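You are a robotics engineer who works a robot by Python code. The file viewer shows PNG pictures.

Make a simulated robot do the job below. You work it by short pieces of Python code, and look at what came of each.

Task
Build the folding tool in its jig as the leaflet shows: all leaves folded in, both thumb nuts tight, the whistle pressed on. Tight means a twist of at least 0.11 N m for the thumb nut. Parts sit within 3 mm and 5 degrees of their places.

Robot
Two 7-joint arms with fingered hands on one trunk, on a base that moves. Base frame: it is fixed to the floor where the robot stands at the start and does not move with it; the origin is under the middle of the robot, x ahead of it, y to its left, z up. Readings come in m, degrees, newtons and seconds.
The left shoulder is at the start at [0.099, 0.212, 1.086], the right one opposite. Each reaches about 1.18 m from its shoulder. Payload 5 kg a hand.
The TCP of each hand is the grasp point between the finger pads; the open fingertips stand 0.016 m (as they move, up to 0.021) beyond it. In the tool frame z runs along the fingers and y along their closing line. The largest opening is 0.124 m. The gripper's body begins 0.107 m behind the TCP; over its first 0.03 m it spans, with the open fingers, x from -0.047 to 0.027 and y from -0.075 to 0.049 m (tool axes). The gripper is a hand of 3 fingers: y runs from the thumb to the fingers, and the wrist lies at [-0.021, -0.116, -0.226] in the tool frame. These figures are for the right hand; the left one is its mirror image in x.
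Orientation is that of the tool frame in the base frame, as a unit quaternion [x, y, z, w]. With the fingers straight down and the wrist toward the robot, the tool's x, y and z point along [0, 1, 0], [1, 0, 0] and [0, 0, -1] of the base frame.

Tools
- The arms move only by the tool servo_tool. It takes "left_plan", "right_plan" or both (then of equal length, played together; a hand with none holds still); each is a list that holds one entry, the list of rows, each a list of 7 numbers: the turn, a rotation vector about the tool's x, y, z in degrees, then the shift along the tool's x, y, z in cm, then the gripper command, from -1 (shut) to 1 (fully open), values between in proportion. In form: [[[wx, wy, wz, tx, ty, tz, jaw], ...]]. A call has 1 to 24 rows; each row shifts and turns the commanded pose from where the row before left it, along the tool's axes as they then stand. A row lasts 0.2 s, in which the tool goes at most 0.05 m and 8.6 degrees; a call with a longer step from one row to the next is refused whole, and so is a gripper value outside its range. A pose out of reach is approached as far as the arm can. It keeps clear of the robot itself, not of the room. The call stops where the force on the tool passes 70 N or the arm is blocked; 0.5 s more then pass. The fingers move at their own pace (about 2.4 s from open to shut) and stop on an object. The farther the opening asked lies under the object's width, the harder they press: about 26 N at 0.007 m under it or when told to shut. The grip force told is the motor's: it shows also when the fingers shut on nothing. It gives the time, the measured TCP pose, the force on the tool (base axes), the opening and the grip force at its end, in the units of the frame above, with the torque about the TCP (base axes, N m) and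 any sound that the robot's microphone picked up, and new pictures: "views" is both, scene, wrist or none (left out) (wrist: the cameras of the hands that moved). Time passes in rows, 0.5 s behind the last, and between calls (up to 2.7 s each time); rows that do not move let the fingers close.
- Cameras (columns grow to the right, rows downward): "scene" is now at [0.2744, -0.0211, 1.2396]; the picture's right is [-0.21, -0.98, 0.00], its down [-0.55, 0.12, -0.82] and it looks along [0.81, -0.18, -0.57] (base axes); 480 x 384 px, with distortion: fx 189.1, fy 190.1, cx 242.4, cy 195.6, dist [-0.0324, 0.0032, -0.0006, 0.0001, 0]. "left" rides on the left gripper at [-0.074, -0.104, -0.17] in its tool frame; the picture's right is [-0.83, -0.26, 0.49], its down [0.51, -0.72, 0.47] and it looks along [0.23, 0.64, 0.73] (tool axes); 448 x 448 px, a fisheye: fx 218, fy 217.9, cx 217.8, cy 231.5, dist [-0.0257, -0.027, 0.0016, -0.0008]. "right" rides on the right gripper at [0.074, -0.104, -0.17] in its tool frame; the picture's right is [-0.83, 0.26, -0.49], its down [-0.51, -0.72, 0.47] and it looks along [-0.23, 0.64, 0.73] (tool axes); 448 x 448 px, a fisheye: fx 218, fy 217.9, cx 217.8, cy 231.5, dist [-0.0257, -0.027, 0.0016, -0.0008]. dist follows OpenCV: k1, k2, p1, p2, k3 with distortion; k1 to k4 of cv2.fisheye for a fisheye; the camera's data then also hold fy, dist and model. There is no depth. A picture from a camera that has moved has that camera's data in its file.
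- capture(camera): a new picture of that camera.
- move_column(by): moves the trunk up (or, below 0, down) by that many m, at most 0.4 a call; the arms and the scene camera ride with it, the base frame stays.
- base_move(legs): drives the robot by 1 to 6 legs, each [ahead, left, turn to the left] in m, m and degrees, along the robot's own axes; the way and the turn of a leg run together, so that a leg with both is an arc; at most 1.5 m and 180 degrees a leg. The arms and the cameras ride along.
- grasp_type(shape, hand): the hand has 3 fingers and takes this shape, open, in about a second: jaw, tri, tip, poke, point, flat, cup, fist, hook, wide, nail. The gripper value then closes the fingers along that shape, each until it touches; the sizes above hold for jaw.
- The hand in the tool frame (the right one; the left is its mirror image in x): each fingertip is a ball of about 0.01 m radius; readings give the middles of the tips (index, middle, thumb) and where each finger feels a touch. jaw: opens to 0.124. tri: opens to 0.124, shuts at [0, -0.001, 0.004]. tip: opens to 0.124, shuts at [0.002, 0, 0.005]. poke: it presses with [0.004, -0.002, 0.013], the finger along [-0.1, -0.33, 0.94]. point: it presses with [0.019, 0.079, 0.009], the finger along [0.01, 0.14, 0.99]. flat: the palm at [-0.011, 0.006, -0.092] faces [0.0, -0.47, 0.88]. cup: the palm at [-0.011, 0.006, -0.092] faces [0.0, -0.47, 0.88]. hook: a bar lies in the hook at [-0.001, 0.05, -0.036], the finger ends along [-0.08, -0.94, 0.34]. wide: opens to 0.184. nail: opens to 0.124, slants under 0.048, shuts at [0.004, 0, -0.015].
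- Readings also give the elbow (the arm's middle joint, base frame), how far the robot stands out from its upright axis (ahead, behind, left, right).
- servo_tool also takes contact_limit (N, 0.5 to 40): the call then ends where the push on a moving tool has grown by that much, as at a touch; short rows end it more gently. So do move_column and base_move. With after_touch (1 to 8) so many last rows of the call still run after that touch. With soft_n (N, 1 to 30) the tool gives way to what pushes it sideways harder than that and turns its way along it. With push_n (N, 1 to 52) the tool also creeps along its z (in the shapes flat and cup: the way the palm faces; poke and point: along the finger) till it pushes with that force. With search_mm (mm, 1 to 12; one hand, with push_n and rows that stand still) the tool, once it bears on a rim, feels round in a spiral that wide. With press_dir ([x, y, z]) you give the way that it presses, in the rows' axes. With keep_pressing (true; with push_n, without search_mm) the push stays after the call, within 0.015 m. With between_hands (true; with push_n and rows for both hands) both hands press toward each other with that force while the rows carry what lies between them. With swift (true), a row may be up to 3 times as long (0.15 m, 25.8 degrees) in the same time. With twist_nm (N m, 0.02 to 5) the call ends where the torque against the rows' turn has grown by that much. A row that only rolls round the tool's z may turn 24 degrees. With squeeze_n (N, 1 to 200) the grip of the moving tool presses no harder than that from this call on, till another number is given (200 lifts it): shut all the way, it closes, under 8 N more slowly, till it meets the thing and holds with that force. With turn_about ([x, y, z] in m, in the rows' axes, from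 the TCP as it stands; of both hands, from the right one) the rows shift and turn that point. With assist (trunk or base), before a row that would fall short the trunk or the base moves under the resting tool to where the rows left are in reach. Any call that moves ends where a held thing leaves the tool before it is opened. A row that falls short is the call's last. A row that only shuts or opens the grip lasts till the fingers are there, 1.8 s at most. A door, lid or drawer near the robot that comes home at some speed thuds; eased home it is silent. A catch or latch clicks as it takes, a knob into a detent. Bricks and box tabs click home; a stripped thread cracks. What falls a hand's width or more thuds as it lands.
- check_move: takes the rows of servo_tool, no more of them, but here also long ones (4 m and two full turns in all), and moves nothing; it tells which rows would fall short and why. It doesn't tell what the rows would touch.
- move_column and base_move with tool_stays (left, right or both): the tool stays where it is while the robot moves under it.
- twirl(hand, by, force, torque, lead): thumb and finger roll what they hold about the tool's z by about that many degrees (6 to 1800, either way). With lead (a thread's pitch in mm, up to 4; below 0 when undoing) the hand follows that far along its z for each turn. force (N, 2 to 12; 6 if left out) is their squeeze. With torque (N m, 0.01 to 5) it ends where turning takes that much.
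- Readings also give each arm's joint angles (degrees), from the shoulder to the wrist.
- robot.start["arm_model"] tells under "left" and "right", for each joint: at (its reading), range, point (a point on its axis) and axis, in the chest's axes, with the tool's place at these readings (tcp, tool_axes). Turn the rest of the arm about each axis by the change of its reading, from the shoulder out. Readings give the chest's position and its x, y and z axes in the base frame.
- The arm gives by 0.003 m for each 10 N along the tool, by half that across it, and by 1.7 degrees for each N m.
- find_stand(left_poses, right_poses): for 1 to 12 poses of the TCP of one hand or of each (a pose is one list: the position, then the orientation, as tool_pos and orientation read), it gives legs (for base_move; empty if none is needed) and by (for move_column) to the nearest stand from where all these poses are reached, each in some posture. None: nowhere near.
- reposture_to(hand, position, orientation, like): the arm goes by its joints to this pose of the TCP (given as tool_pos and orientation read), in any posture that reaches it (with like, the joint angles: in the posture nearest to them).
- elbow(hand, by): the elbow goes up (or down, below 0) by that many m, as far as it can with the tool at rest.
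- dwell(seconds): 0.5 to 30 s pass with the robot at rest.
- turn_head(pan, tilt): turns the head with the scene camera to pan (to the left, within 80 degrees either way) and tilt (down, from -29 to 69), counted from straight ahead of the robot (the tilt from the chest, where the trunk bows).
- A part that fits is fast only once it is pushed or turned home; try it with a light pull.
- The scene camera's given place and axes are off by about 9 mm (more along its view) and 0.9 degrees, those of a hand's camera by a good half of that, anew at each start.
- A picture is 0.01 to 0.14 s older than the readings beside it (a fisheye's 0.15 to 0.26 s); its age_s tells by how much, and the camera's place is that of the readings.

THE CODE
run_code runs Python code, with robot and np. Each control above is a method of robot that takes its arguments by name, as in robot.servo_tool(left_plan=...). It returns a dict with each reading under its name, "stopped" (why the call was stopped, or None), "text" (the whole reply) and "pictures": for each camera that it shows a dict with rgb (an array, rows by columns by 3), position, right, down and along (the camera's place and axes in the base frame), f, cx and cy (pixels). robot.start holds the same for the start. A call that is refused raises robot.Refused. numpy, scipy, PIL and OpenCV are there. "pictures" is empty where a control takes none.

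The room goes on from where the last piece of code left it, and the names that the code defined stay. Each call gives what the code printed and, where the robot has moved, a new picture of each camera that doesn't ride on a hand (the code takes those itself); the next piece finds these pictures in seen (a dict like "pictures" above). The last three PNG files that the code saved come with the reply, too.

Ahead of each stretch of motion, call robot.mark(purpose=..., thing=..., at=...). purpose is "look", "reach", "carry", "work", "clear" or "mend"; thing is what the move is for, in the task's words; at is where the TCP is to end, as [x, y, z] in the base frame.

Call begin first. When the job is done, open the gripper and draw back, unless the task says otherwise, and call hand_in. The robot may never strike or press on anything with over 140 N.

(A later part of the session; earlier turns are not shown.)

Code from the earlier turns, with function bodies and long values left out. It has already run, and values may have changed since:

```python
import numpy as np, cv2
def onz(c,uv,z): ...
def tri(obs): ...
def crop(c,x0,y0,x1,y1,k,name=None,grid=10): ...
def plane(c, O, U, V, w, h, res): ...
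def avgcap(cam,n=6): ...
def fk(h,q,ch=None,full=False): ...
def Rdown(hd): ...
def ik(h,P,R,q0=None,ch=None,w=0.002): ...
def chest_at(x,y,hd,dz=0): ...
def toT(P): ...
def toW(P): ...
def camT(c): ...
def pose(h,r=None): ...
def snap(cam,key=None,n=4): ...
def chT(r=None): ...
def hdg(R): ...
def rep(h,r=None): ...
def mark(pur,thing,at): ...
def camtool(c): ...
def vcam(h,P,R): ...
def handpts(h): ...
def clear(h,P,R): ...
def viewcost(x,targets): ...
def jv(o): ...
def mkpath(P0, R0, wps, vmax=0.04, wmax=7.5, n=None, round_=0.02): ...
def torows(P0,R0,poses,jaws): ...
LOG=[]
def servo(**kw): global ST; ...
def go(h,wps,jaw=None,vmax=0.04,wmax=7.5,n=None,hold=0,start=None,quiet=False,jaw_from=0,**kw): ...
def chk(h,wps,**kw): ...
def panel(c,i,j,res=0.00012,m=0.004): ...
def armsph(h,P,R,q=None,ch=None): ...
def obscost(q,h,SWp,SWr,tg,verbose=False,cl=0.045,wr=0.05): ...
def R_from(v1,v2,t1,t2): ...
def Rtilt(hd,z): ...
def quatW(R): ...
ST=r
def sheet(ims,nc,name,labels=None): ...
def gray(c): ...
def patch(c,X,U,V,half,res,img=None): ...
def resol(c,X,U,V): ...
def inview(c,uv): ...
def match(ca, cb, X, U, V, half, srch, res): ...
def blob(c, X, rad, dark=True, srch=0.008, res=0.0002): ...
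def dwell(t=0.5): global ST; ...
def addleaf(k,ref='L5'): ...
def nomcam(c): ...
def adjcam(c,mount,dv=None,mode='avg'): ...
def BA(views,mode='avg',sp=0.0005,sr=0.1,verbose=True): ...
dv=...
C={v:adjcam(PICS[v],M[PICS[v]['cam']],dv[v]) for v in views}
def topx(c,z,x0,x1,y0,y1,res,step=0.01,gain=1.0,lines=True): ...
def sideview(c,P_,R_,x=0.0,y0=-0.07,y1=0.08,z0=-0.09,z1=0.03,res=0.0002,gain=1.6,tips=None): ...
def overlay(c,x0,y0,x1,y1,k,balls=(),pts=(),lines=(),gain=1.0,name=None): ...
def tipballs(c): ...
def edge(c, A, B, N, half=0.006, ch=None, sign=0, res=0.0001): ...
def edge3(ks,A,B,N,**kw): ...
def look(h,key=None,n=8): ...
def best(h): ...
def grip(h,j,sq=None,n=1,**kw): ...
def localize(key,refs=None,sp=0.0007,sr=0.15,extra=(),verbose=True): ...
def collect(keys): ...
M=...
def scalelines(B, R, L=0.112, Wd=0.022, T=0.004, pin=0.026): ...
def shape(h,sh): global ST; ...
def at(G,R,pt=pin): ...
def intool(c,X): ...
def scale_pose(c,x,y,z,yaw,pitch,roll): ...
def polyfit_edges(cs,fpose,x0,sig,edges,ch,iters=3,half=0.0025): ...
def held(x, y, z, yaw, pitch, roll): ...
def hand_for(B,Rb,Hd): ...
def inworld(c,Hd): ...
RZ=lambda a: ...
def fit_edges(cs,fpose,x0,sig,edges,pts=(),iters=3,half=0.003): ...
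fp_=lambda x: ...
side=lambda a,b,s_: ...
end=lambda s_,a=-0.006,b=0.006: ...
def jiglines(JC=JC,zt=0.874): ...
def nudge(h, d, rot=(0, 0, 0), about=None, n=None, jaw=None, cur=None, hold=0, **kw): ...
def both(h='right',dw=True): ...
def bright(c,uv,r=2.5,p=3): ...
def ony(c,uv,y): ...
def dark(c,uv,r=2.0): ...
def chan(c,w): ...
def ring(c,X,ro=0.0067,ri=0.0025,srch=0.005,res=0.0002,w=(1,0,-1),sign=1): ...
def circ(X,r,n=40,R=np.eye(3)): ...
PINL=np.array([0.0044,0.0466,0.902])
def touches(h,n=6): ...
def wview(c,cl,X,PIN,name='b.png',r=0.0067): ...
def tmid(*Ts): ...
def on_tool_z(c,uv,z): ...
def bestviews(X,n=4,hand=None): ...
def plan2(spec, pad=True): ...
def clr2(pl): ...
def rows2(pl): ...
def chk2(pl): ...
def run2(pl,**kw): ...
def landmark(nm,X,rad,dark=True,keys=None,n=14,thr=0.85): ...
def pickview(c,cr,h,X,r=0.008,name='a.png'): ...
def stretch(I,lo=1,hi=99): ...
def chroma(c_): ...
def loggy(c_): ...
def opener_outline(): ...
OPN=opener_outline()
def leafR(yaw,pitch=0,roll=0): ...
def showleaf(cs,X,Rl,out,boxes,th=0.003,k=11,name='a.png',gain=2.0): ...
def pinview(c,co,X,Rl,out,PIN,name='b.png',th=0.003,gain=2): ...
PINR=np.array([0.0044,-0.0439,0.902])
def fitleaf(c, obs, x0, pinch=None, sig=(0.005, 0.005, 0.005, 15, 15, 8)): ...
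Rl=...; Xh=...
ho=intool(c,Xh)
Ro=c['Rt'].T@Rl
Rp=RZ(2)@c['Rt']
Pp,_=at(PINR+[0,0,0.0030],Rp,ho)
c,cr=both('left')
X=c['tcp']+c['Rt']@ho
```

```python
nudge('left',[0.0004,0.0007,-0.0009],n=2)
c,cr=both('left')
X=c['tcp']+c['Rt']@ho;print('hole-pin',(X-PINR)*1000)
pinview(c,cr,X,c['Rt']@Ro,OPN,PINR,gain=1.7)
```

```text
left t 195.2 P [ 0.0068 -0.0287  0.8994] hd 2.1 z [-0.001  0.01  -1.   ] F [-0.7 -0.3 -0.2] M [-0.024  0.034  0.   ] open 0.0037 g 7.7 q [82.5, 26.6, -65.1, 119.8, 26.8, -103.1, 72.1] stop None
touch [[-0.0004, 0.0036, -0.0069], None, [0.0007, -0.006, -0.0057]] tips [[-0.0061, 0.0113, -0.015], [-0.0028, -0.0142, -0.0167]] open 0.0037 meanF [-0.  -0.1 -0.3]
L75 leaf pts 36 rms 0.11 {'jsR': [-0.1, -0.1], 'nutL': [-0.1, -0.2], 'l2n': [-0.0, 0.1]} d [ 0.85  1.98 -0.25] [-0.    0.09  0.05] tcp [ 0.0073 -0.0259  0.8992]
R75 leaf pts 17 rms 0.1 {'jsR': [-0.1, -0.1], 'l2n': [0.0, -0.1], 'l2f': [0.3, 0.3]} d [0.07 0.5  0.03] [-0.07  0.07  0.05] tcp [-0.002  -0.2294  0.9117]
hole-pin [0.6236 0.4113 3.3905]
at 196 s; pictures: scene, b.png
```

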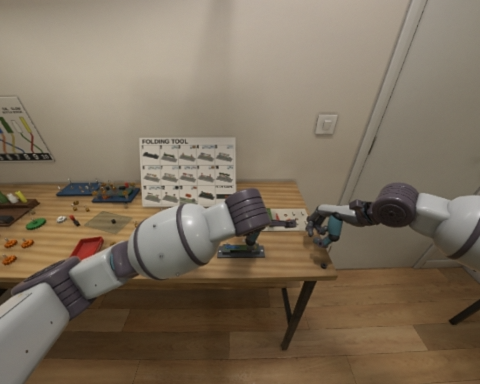

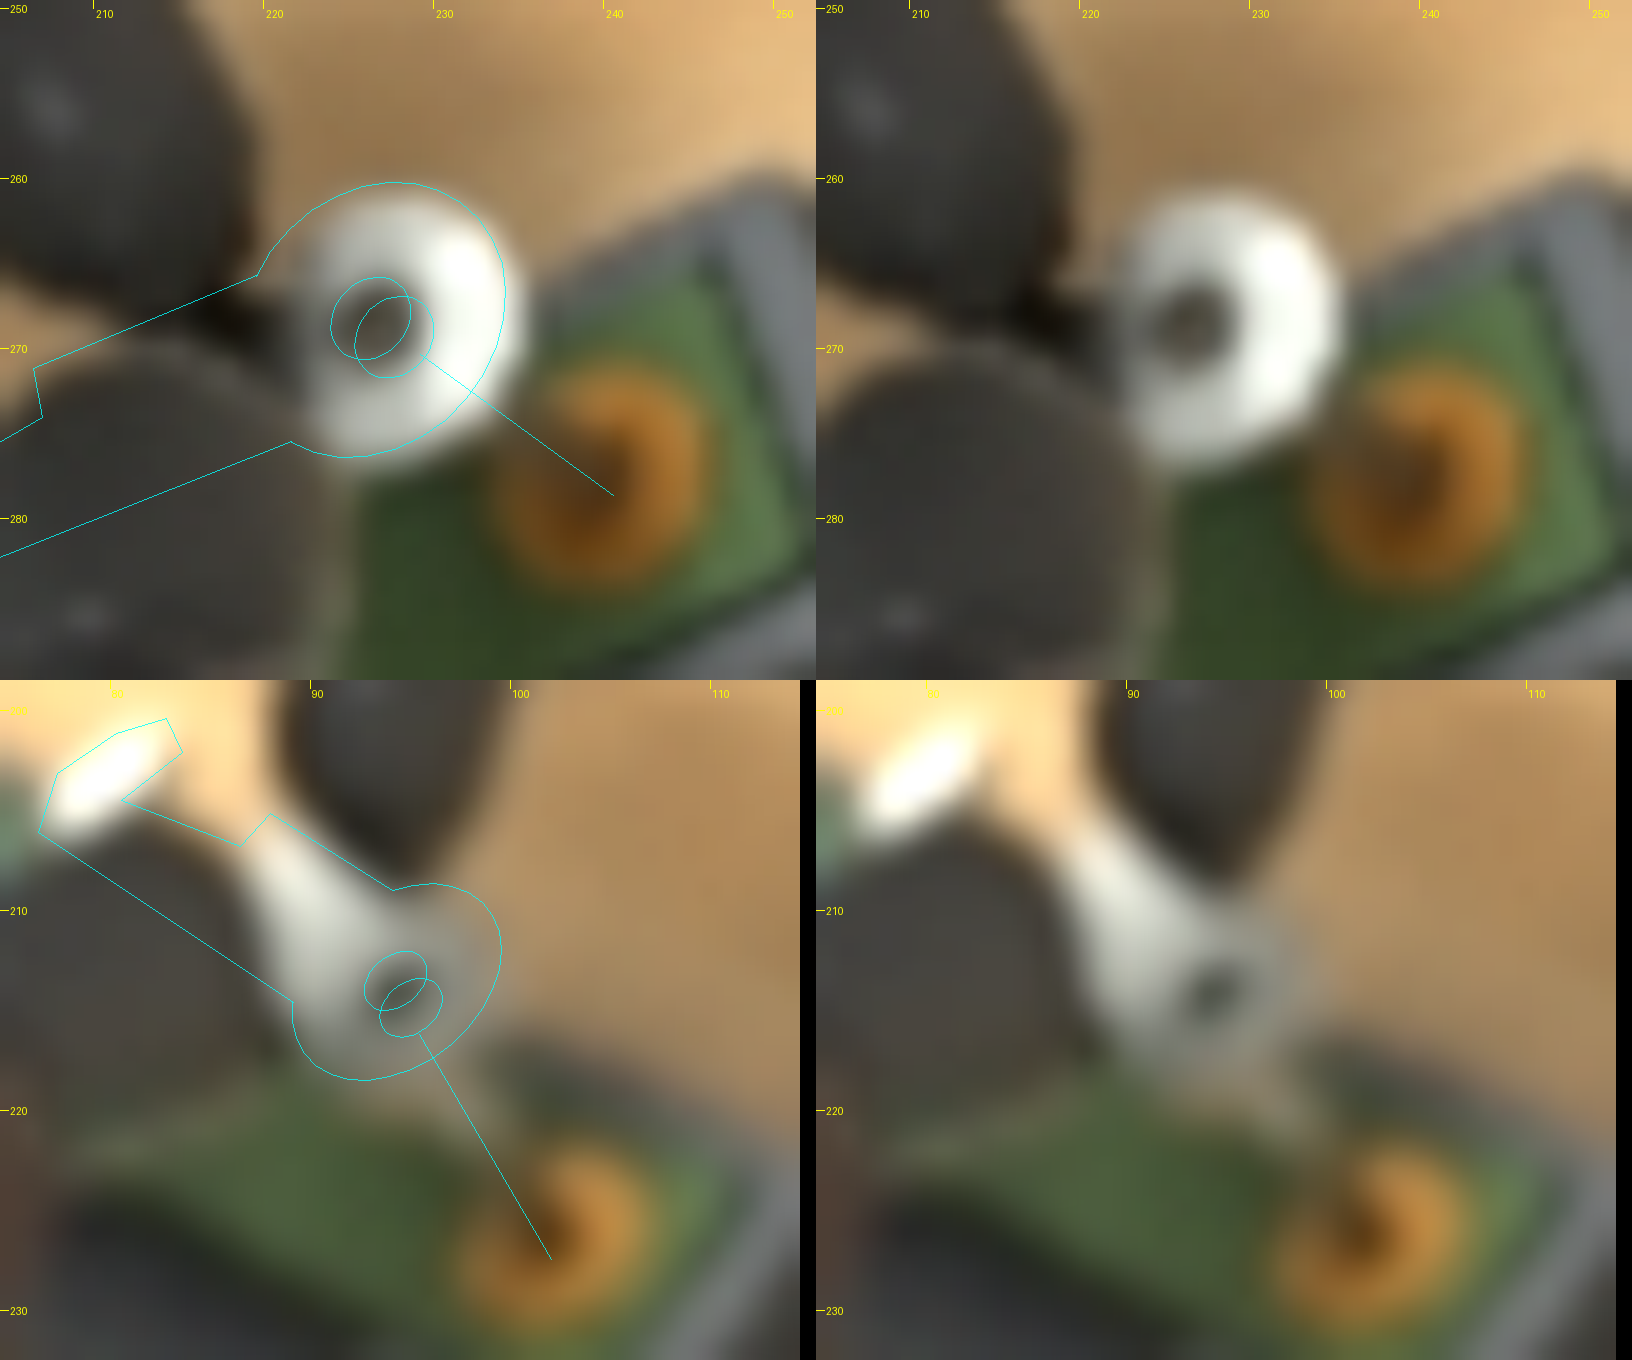

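```python
ps=[(c['tcp']+np.array([-0.0004,-0.0003,-z_]),c['Rt']) for z_ in(0.0008,0.0016,0.0024,0.0032,0.004,0.005,0.006,0.007)]
servo(left_plan=[torows(c['tcp'],c['Rt'],ps,[-1]*len(ps))],contact_limit=2.2);rep('left')
c,cr=both('left')
X=c['tcp']+c['Rt']@ho;print('hole-pin',(X-PINR)*1000)
pinview(c,cr,X,c['Rt']@Ro,OPN,PINR,gain=1.7)
```

```text
left t 197.6 P [ 0.0053 -0.0265  0.8923] hd 2.1 z [-0.001  0.01  -1.   ] F [-0.7 -1.6  0.2] M [ 0.013 -0.006 -0.01 ] open 0.0028 g 7.7 q [82.4, 26.8, -66.0, 119.6, 26.5, -102.3, 72.7] stop None
touch [[0.0, 0.004, -0.0065], None, [0.0028, -0.0053, -0.0062]] tips [[-0.0055, 0.012, -0.0142], [-0.0035, -0.0129, -0.0164]] open 0.0028 meanF [-0.6  0.1  0.1]
L76 leaf pts 37 rms 0.11 {'jsR': [-0.1, -0.1], 'nutL': [-0.1, -0.1], 'l2n': [0.1, 0.1]} d [ 0.83  0.77 -0.03] [0.02 0.1  0.06] tcp [ 0.0066 -0.0264  0.892 ]
R76 leaf pts 19 rms 0.12 {'jsR': [-0.2, -0.1], 'l2n': [0.2, -0.1], 'l2f': [0.2, 0.3]} d [0.18 0.44 0.05] [-0.09  0.06  0.05] tcp [-0.0019 -0.2295  0.9117]
hole-pin [-0.0937 -0.1117 -3.8093]
at 198 s; pictures: scene, b.png
```

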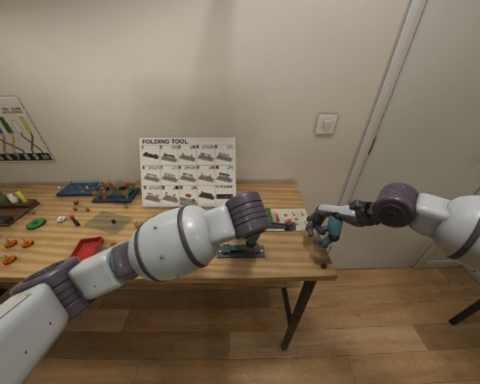

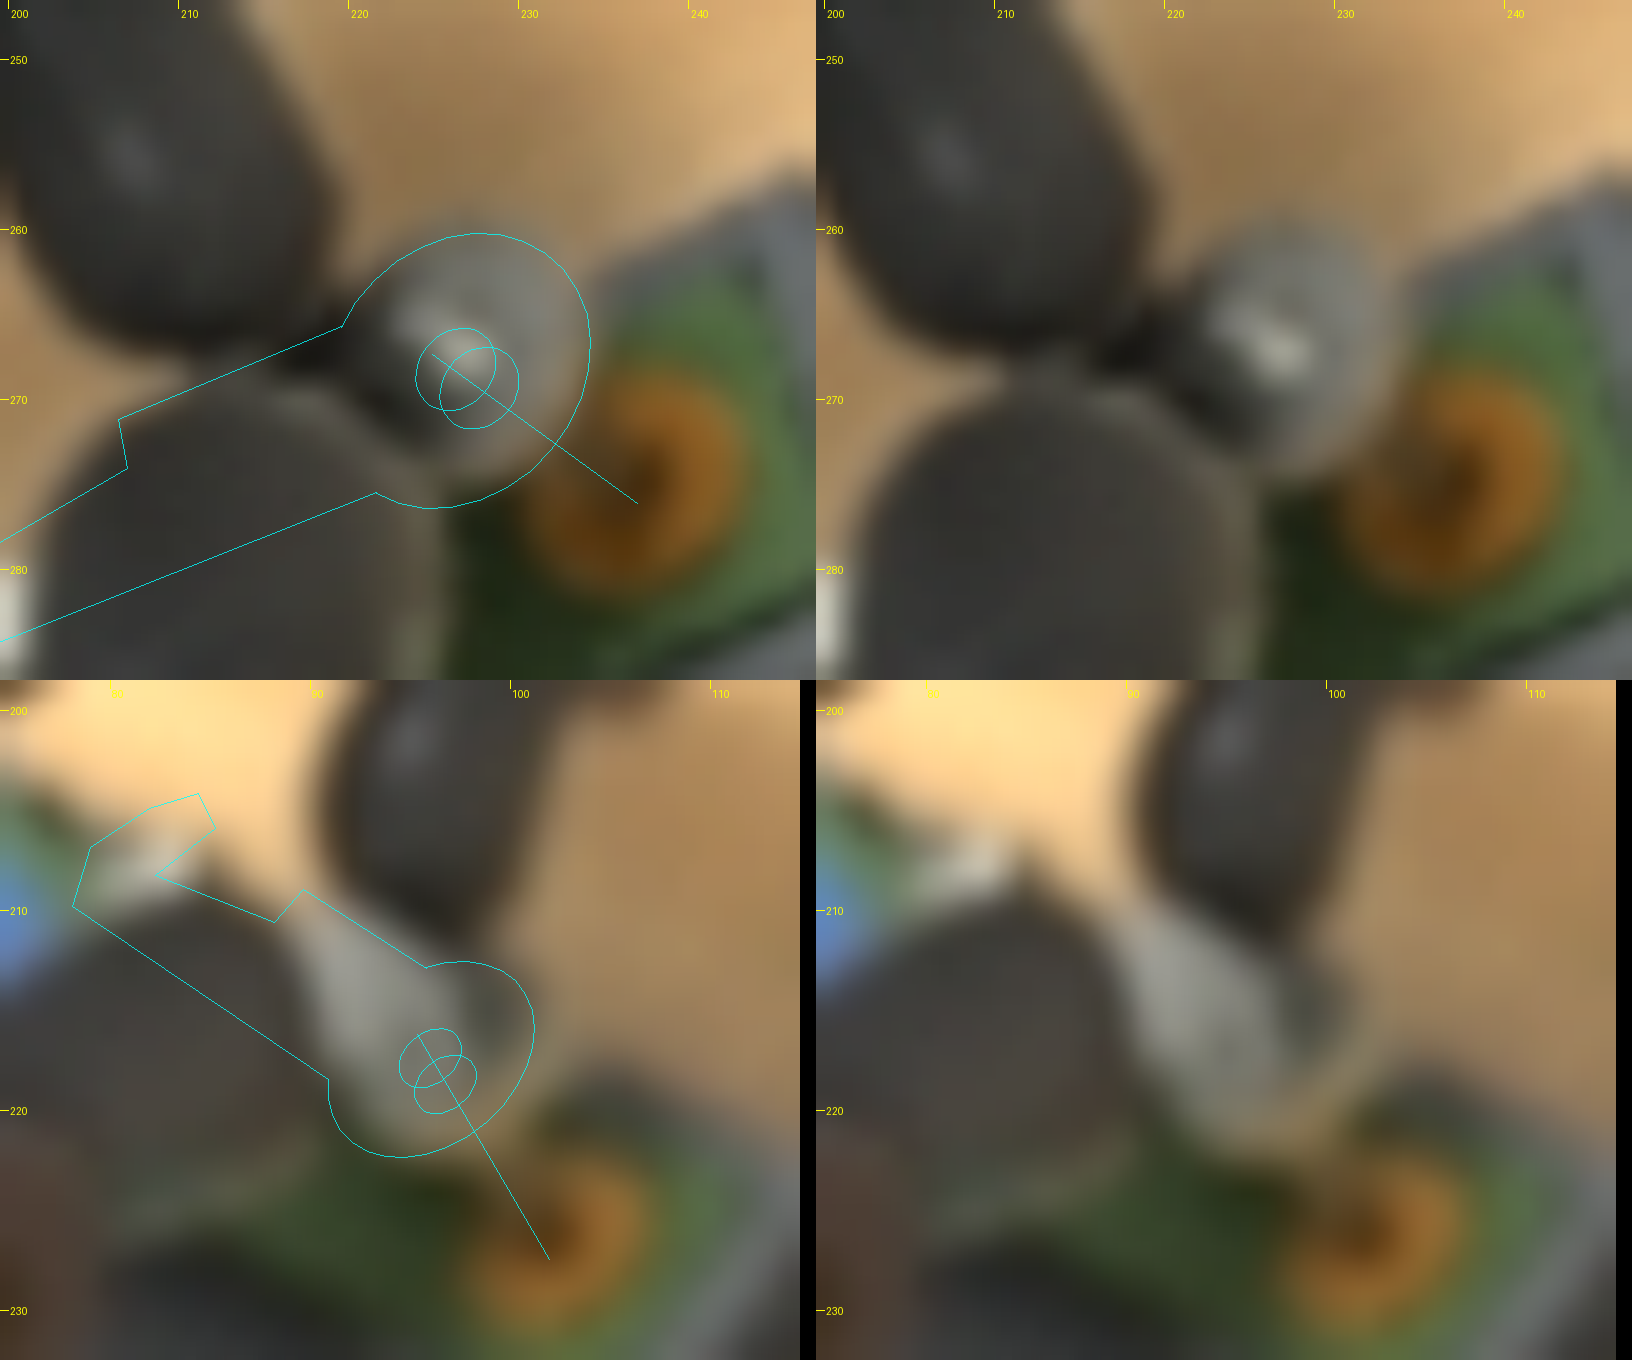

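```python
c2=adjcam(snap('left','tmp',40),M['left'],dv['L76']);cr2=adjcam(snap('right','tmp',40),M['right'],dv['R76'])
def sharp(c_,s=1.0,a=1.5):
    d=dict(c_);x=c_['rgb'].astype(np.float32);d['rgb']=np.clip(x+a*(x-cv2.GaussianBlur(x,(0,0),s)),0,255).astype(np.uint8);return d
ims=[stretch(crop(sharp(c2),192,250,247,295,16,grid=0),1,99.5),stretch(crop(sharp(cr2,1.2,2.5),68,190,123,235,16,grid=0),1,85),crop(c2,192,250,247,295,16),crop(cr2,68,190,123,235,16)]
sheet(ims,2,'a.png')
print(tri([(c,(226.3,266.9)),(cr,(97.6,217.2))]),tri([(c,(227.2,267.5)),(cr,(99,215))]))
```

```text
(array([ 0.0069, -0.0436,  0.8971]), [array([0.2, 0.2]), array([ 0. , -0.2])]) (array([ 0.0095, -0.0426,  0.8949]), [array([-1.3, -1.5]), array([-0.2,  1.4])])
at 198 s; pictures: a.png
```

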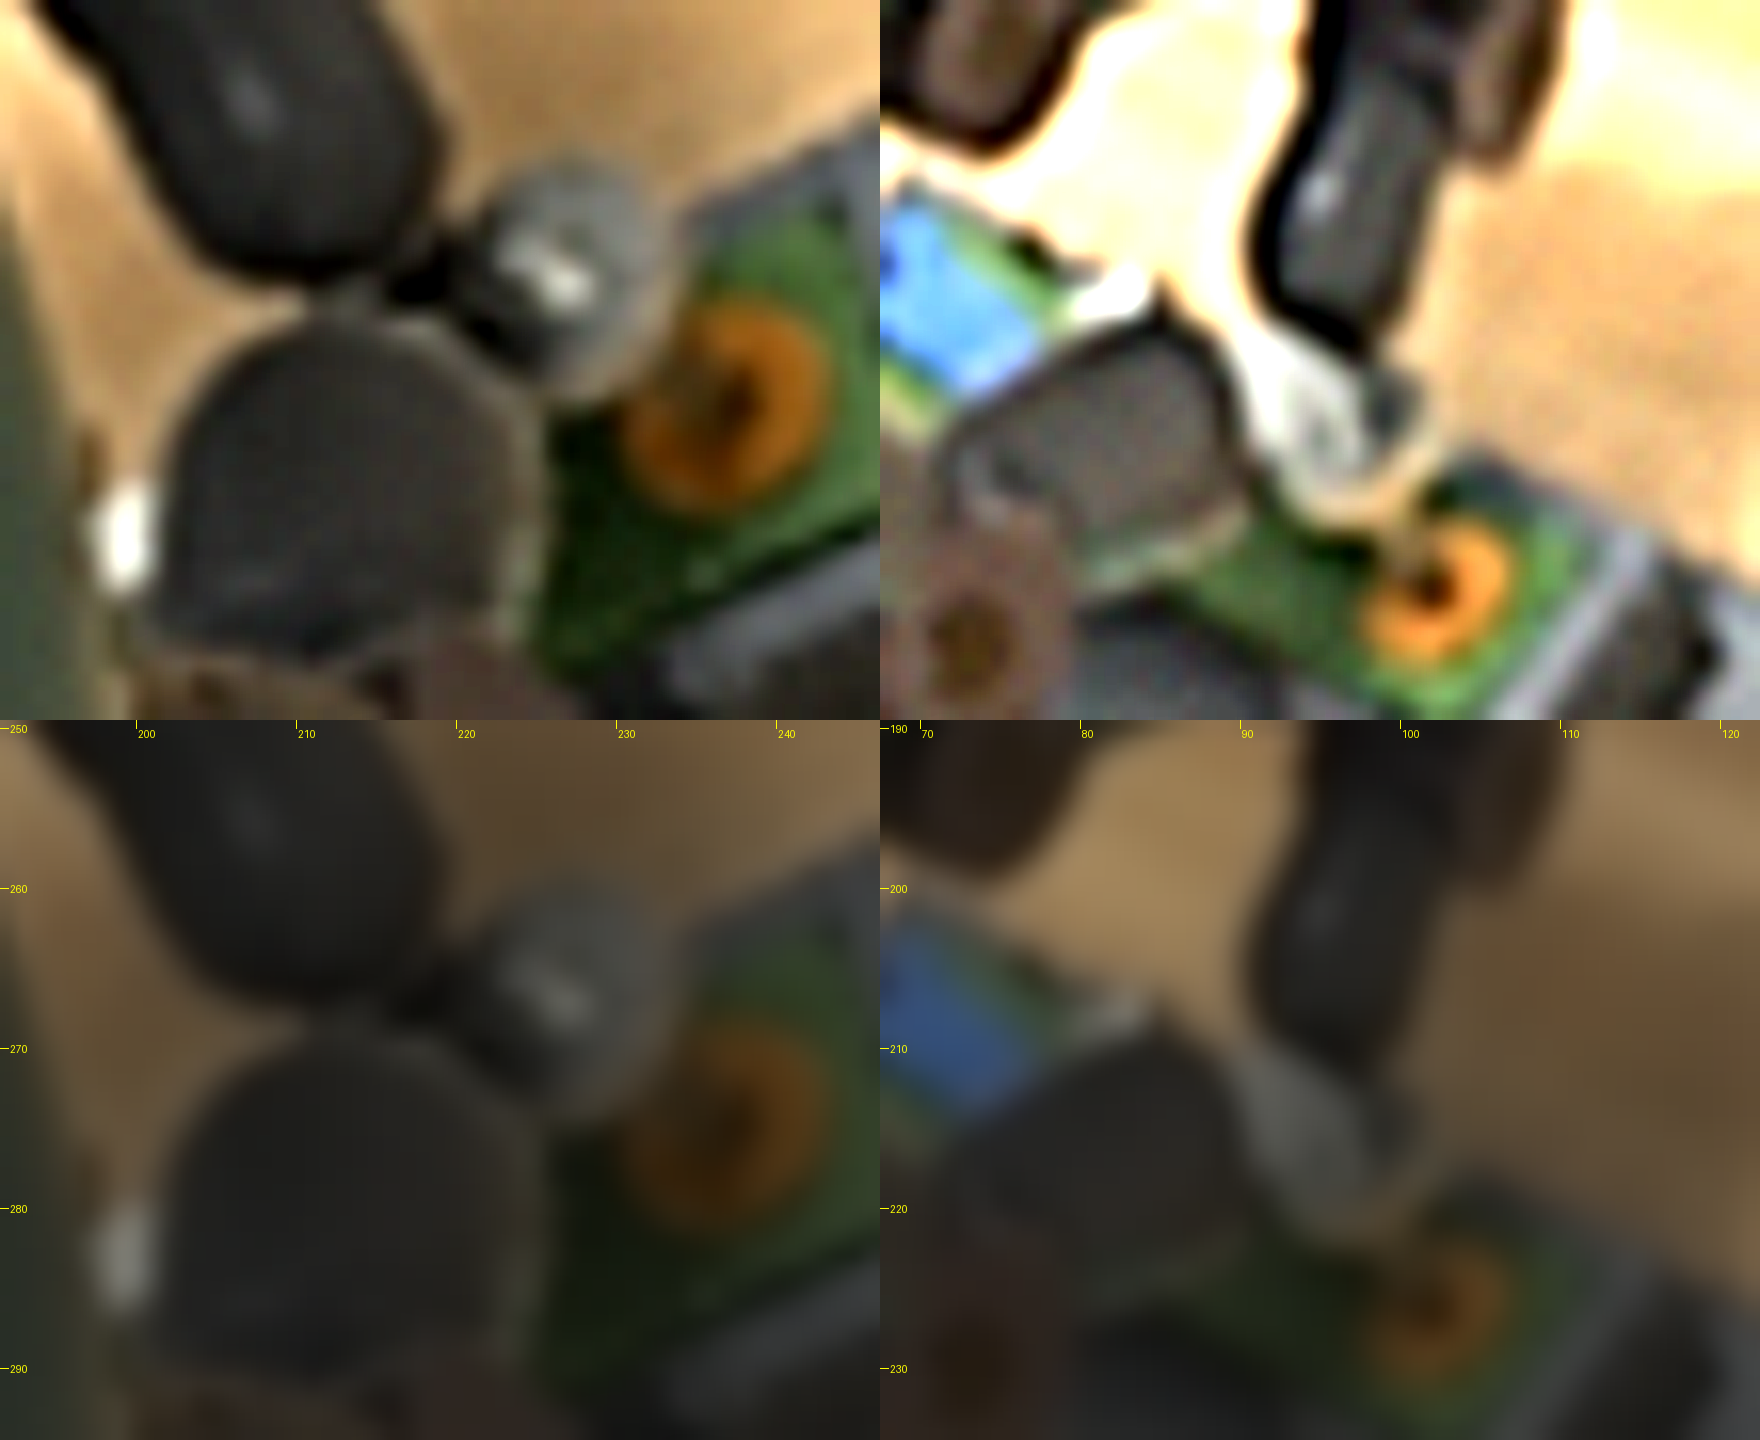

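```python
ims=[overlay(C[k],52,188,117,238,13,lines=[[PINL,PINL-[0,0,0.022]],[PINR,PINR-[0,0,0.025]]],gain=1.8) for k in('R58','R74','R75','R76')]
sheet(ims,2,'a.png')
ims=[overlay(C[k],205,250,270,300,13,lines=[[PINR,PINR-[0,0,0.025]],[[0.0155,-0.03,0.8755],[0.0155,-0.055,0.8755],[-0.0065,-0.055,0.8755],[-0.0065,-0.03,0.8755]]],gain=2.2) for k in('L75','L76')]
sheet(ims,2,'b.png')
```

```text
at 198 s; pictures: a.png, b.png
```

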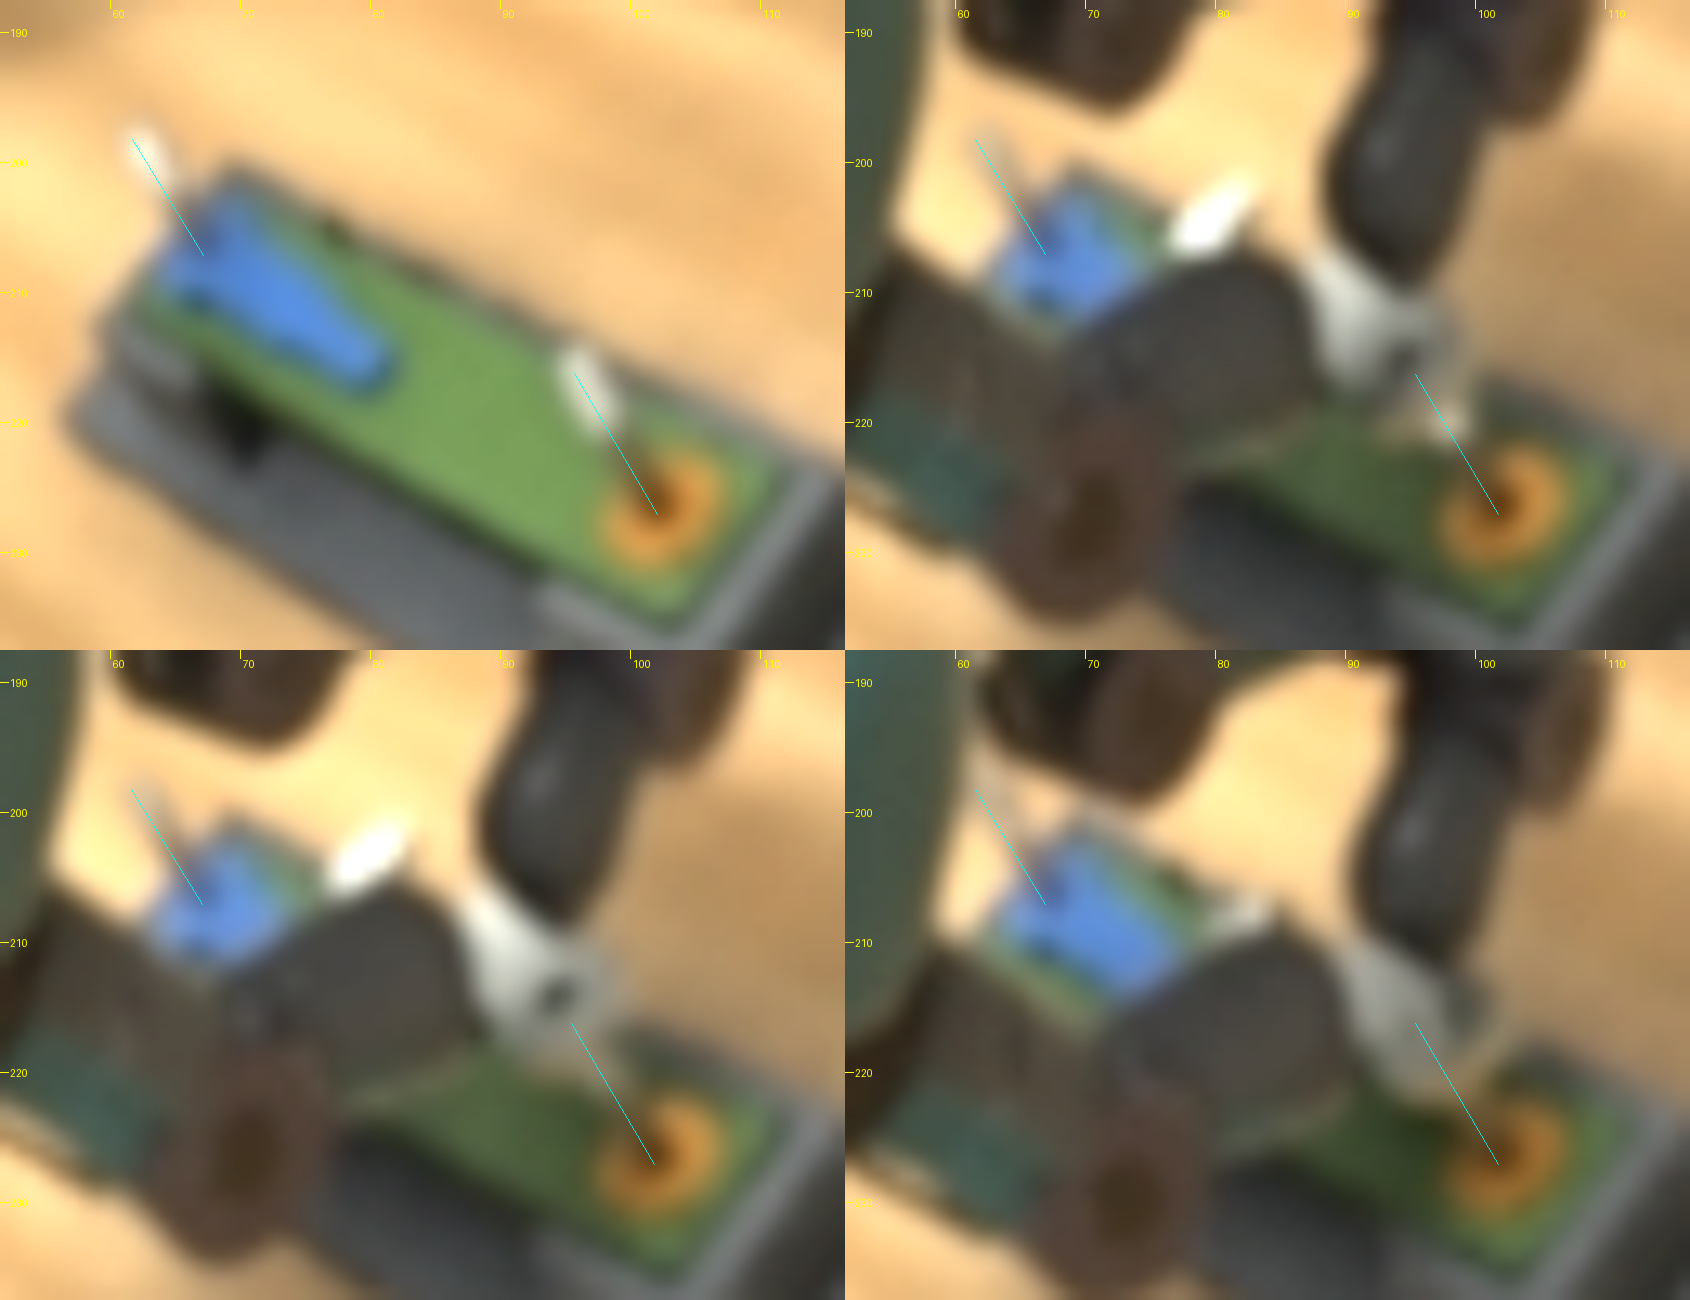

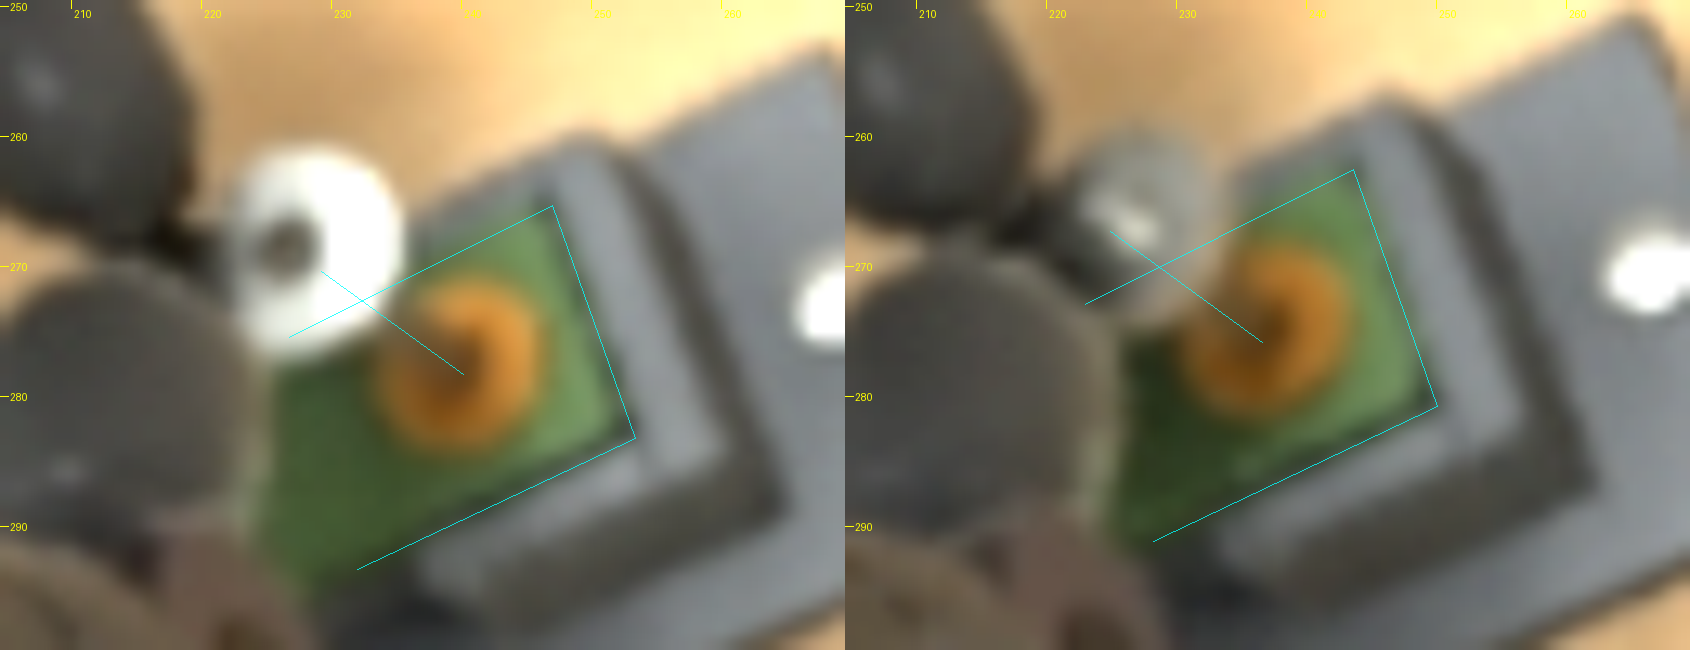

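```python
ps=[(c['tcp']+np.array([-0.0014*min(1,(i+1)/2),0.0001,-z_]),c['Rt']) for i,z_ in enumerate((0.0,0.001,0.003,0.006,0.009,0.012,0.0145,0.0165,0.018,0.019))]
servo(left_plan=[torows(c['tcp'],c['Rt'],ps,[-1]*len(ps))],contact_limit=2.2);rep('left')
c,cr=both('left')
X=c['tcp']+c['Rt']@ho;print('hole-pin',(X-PINR)*1000,X)
Xs=np.array([0.0044,-0.0439,X[2]])
sheet([overlay(c,185,245,245,295,14,lines=ll,gain=2) for ll in([Xs+(OPN+[0,0,0.0015])@leafR(90).T,[PINR,PINR-[0,0,0.022]]],[])]+[overlay(cr,58,193,118,243,14,lines=ll,gain=2) for ll in([Xs+(OPN+[0,0,0.0015])@leafR(90).T,[PINR,PINR-[0,0,0.022]]],[])],2,'a.png')
```

```text
left t 200.4 P [ 0.0053 -0.0273  0.8725] hd 2.1 z [-0.001  0.01  -1.   ] F [-0.6  0.2  1.3] M [-0.009 -0.004 -0.01 ] open 0.0028 g 8.0 q [81.0, 27.1, -66.8, 119.1, 25.0, -100.9, 72.8] stop None
touch [[-0.0003, 0.0047, -0.0063], None, [0.0013, -0.0054, -0.006]] tips [[-0.0055, 0.012, -0.0142], [-0.0035, -0.0129, -0.0164]] open 0.0028 meanF [0.4 0.1 0. ]
L77 leaf pts 36 rms 0.11 {'jsR': [-0.2, -0.0], 'nutL': [-0.2, -0.0], 'l2n': [0.3, 0.0]} d [-0.5   0.77 -0.08] [0.01 0.11 0.07] tcp [ 0.0057 -0.0263  0.873 ]
R77 leaf pts 19 rms 0.12 {'jsR': [-0.1, -0.1], 'l2n': [0.1, -0.1], 'l2f': [0.2, 0.2]} d [0.1  0.55 0.06] [-0.08  0.05  0.03] tcp [-0.0019 -0.2294  0.9117]
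hole-pin [ -0.94    -0.0085 -22.8286] [ 0.0035 -0.0439  0.8792]
at 201 s; pictures: scene, a.png
```

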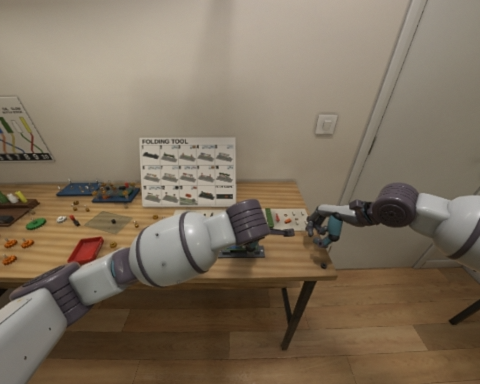

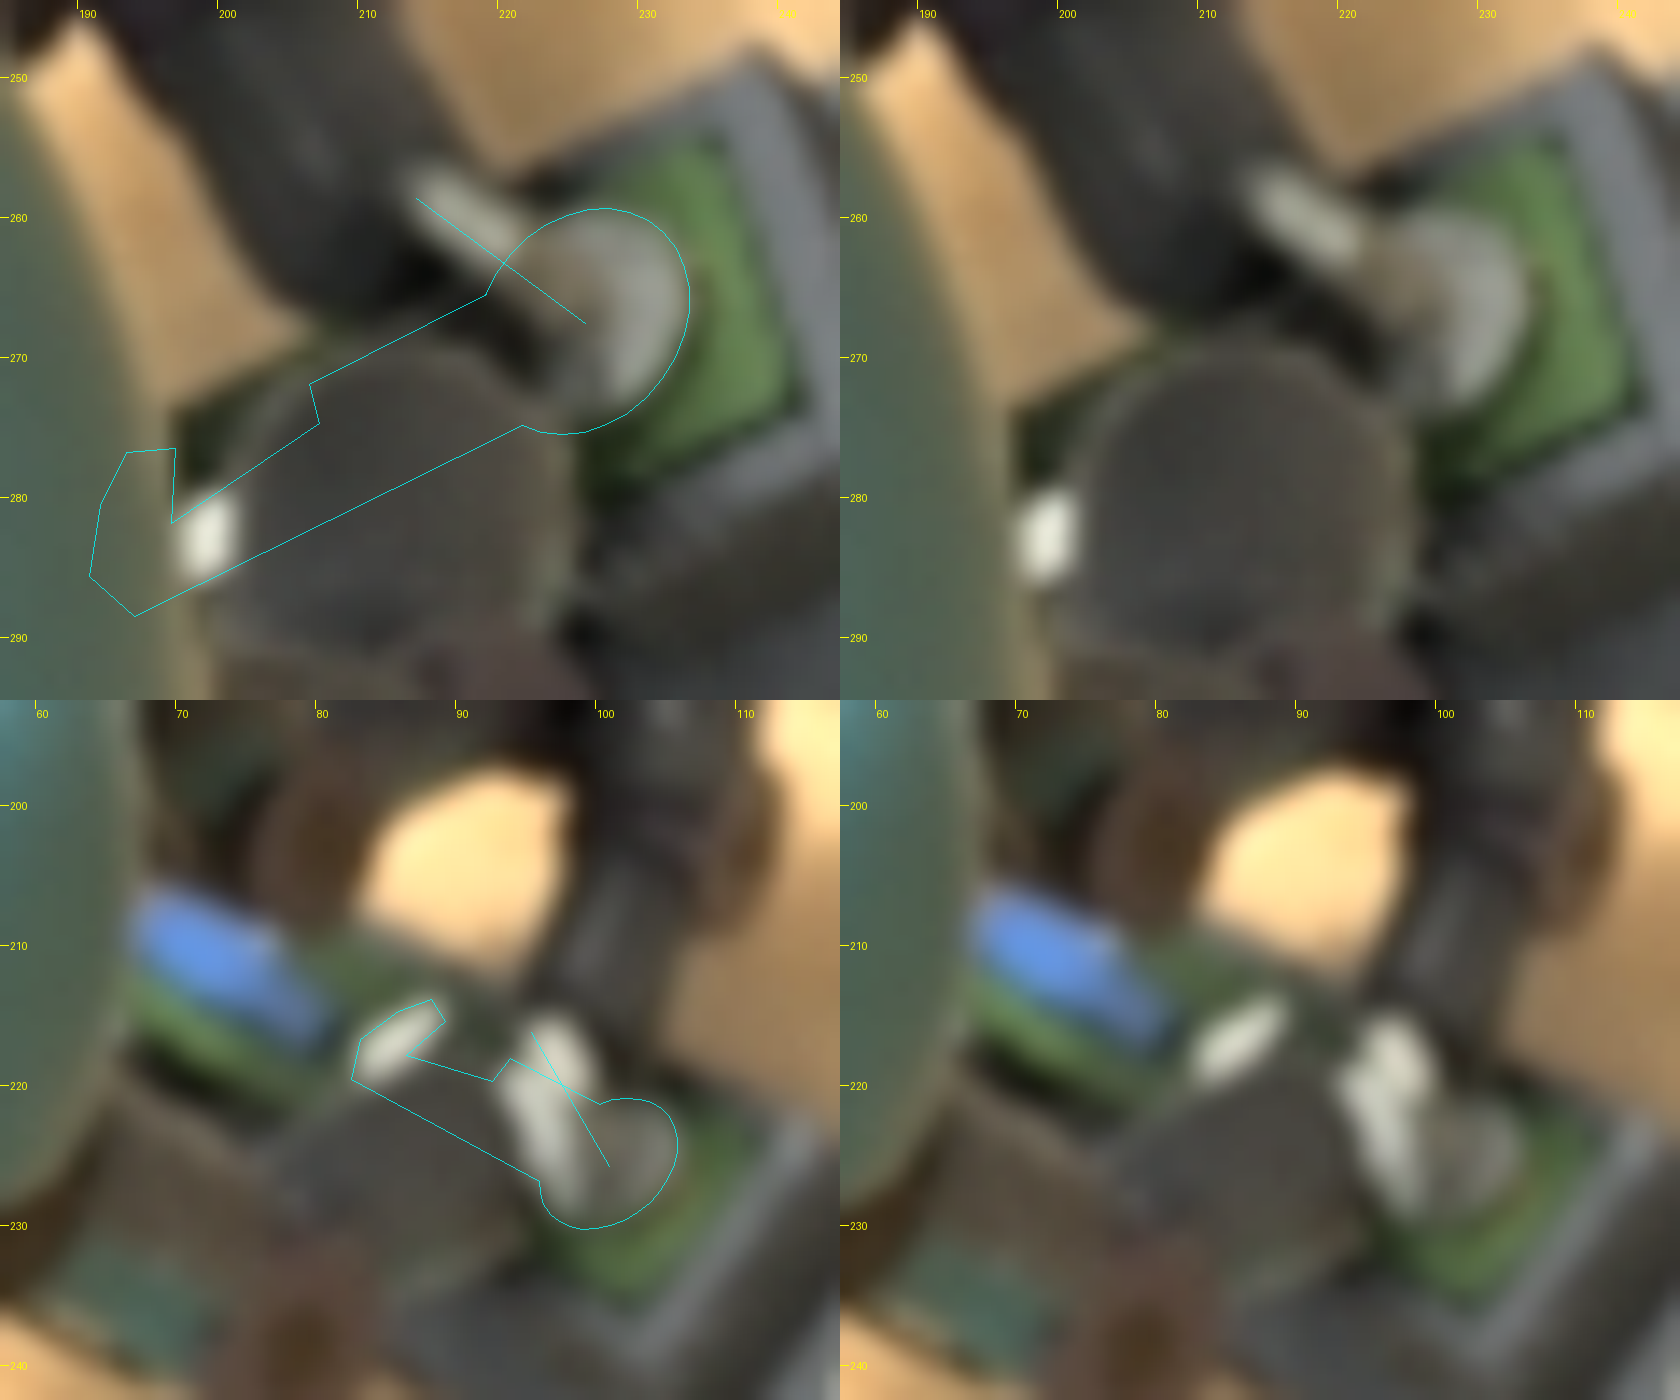

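```python
mark('clear','bottle opener leaf',c['tcp'])
grip('left',jv(0.013))
c,cr=both('left')
sheet([topx(C[k],0.8795,-0.015,0.025,-0.06,0.065,0.0001,gain=2.2,step=0.005) for k in ('L67','L69','L61')],1,'a.png')
Xs=np.array([0.0044,-0.0439,0.879])
sheet([overlay(c,185,245,245,295,14,lines=[Xs+(OPN+[0,0,0.0015])@leafR(90).T],gain=2),overlay(cr,58,193,118,243,14,lines=[Xs+(OPN+[0,0,0.0015])@leafR(90).T],gain=2)],2,'b.png')
```

```text
left t 202.2 P [ 0.0054 -0.0273  0.8727] hd 2.1 z [-0.001  0.01  -1.   ] F [-0.3 -0.   0. ] M [ 0.013 -0.006  0.   ] open 0.0125 g 0.0 q [81.0, 27.1, -66.8, 119.1, 25.0, -100.8, 72.8] stop None
   tips [[-0.0062, 0.0165, -0.0144], [0.0132, -0.0042, -0.0575], [-0.0039, -0.0181, -0.0161]] []
touch None tips [[-0.0062, 0.0165, -0.0144], [-0.0039, -0.0181, -0.0161]] open 0.0126 meanF [ 0.4 -0.2  0. ]
L78 leaf pts 36 rms 0.12 {'jsR': [-0.1, 0.1], 'nutL': [-0.1, 0.0], 'l2n': [-0.1, -0.2]} d [-0.45  0.83  0.12] [-0.04  0.11  0.04] tcp [ 0.0058 -0.0262  0.8733]
R78 leaf pts 19 rms 0.12 {'jsR': [-0.1, -0.1], 'l2n': [0.1, -0.0], 'l2f': [0.2, 0.2]} d [0.04 0.53 0.02] [-0.08  0.06  0.03] tcp [-0.002  -0.2294  0.9117]
at 203 s; pictures: scene, a.png, b.png
```

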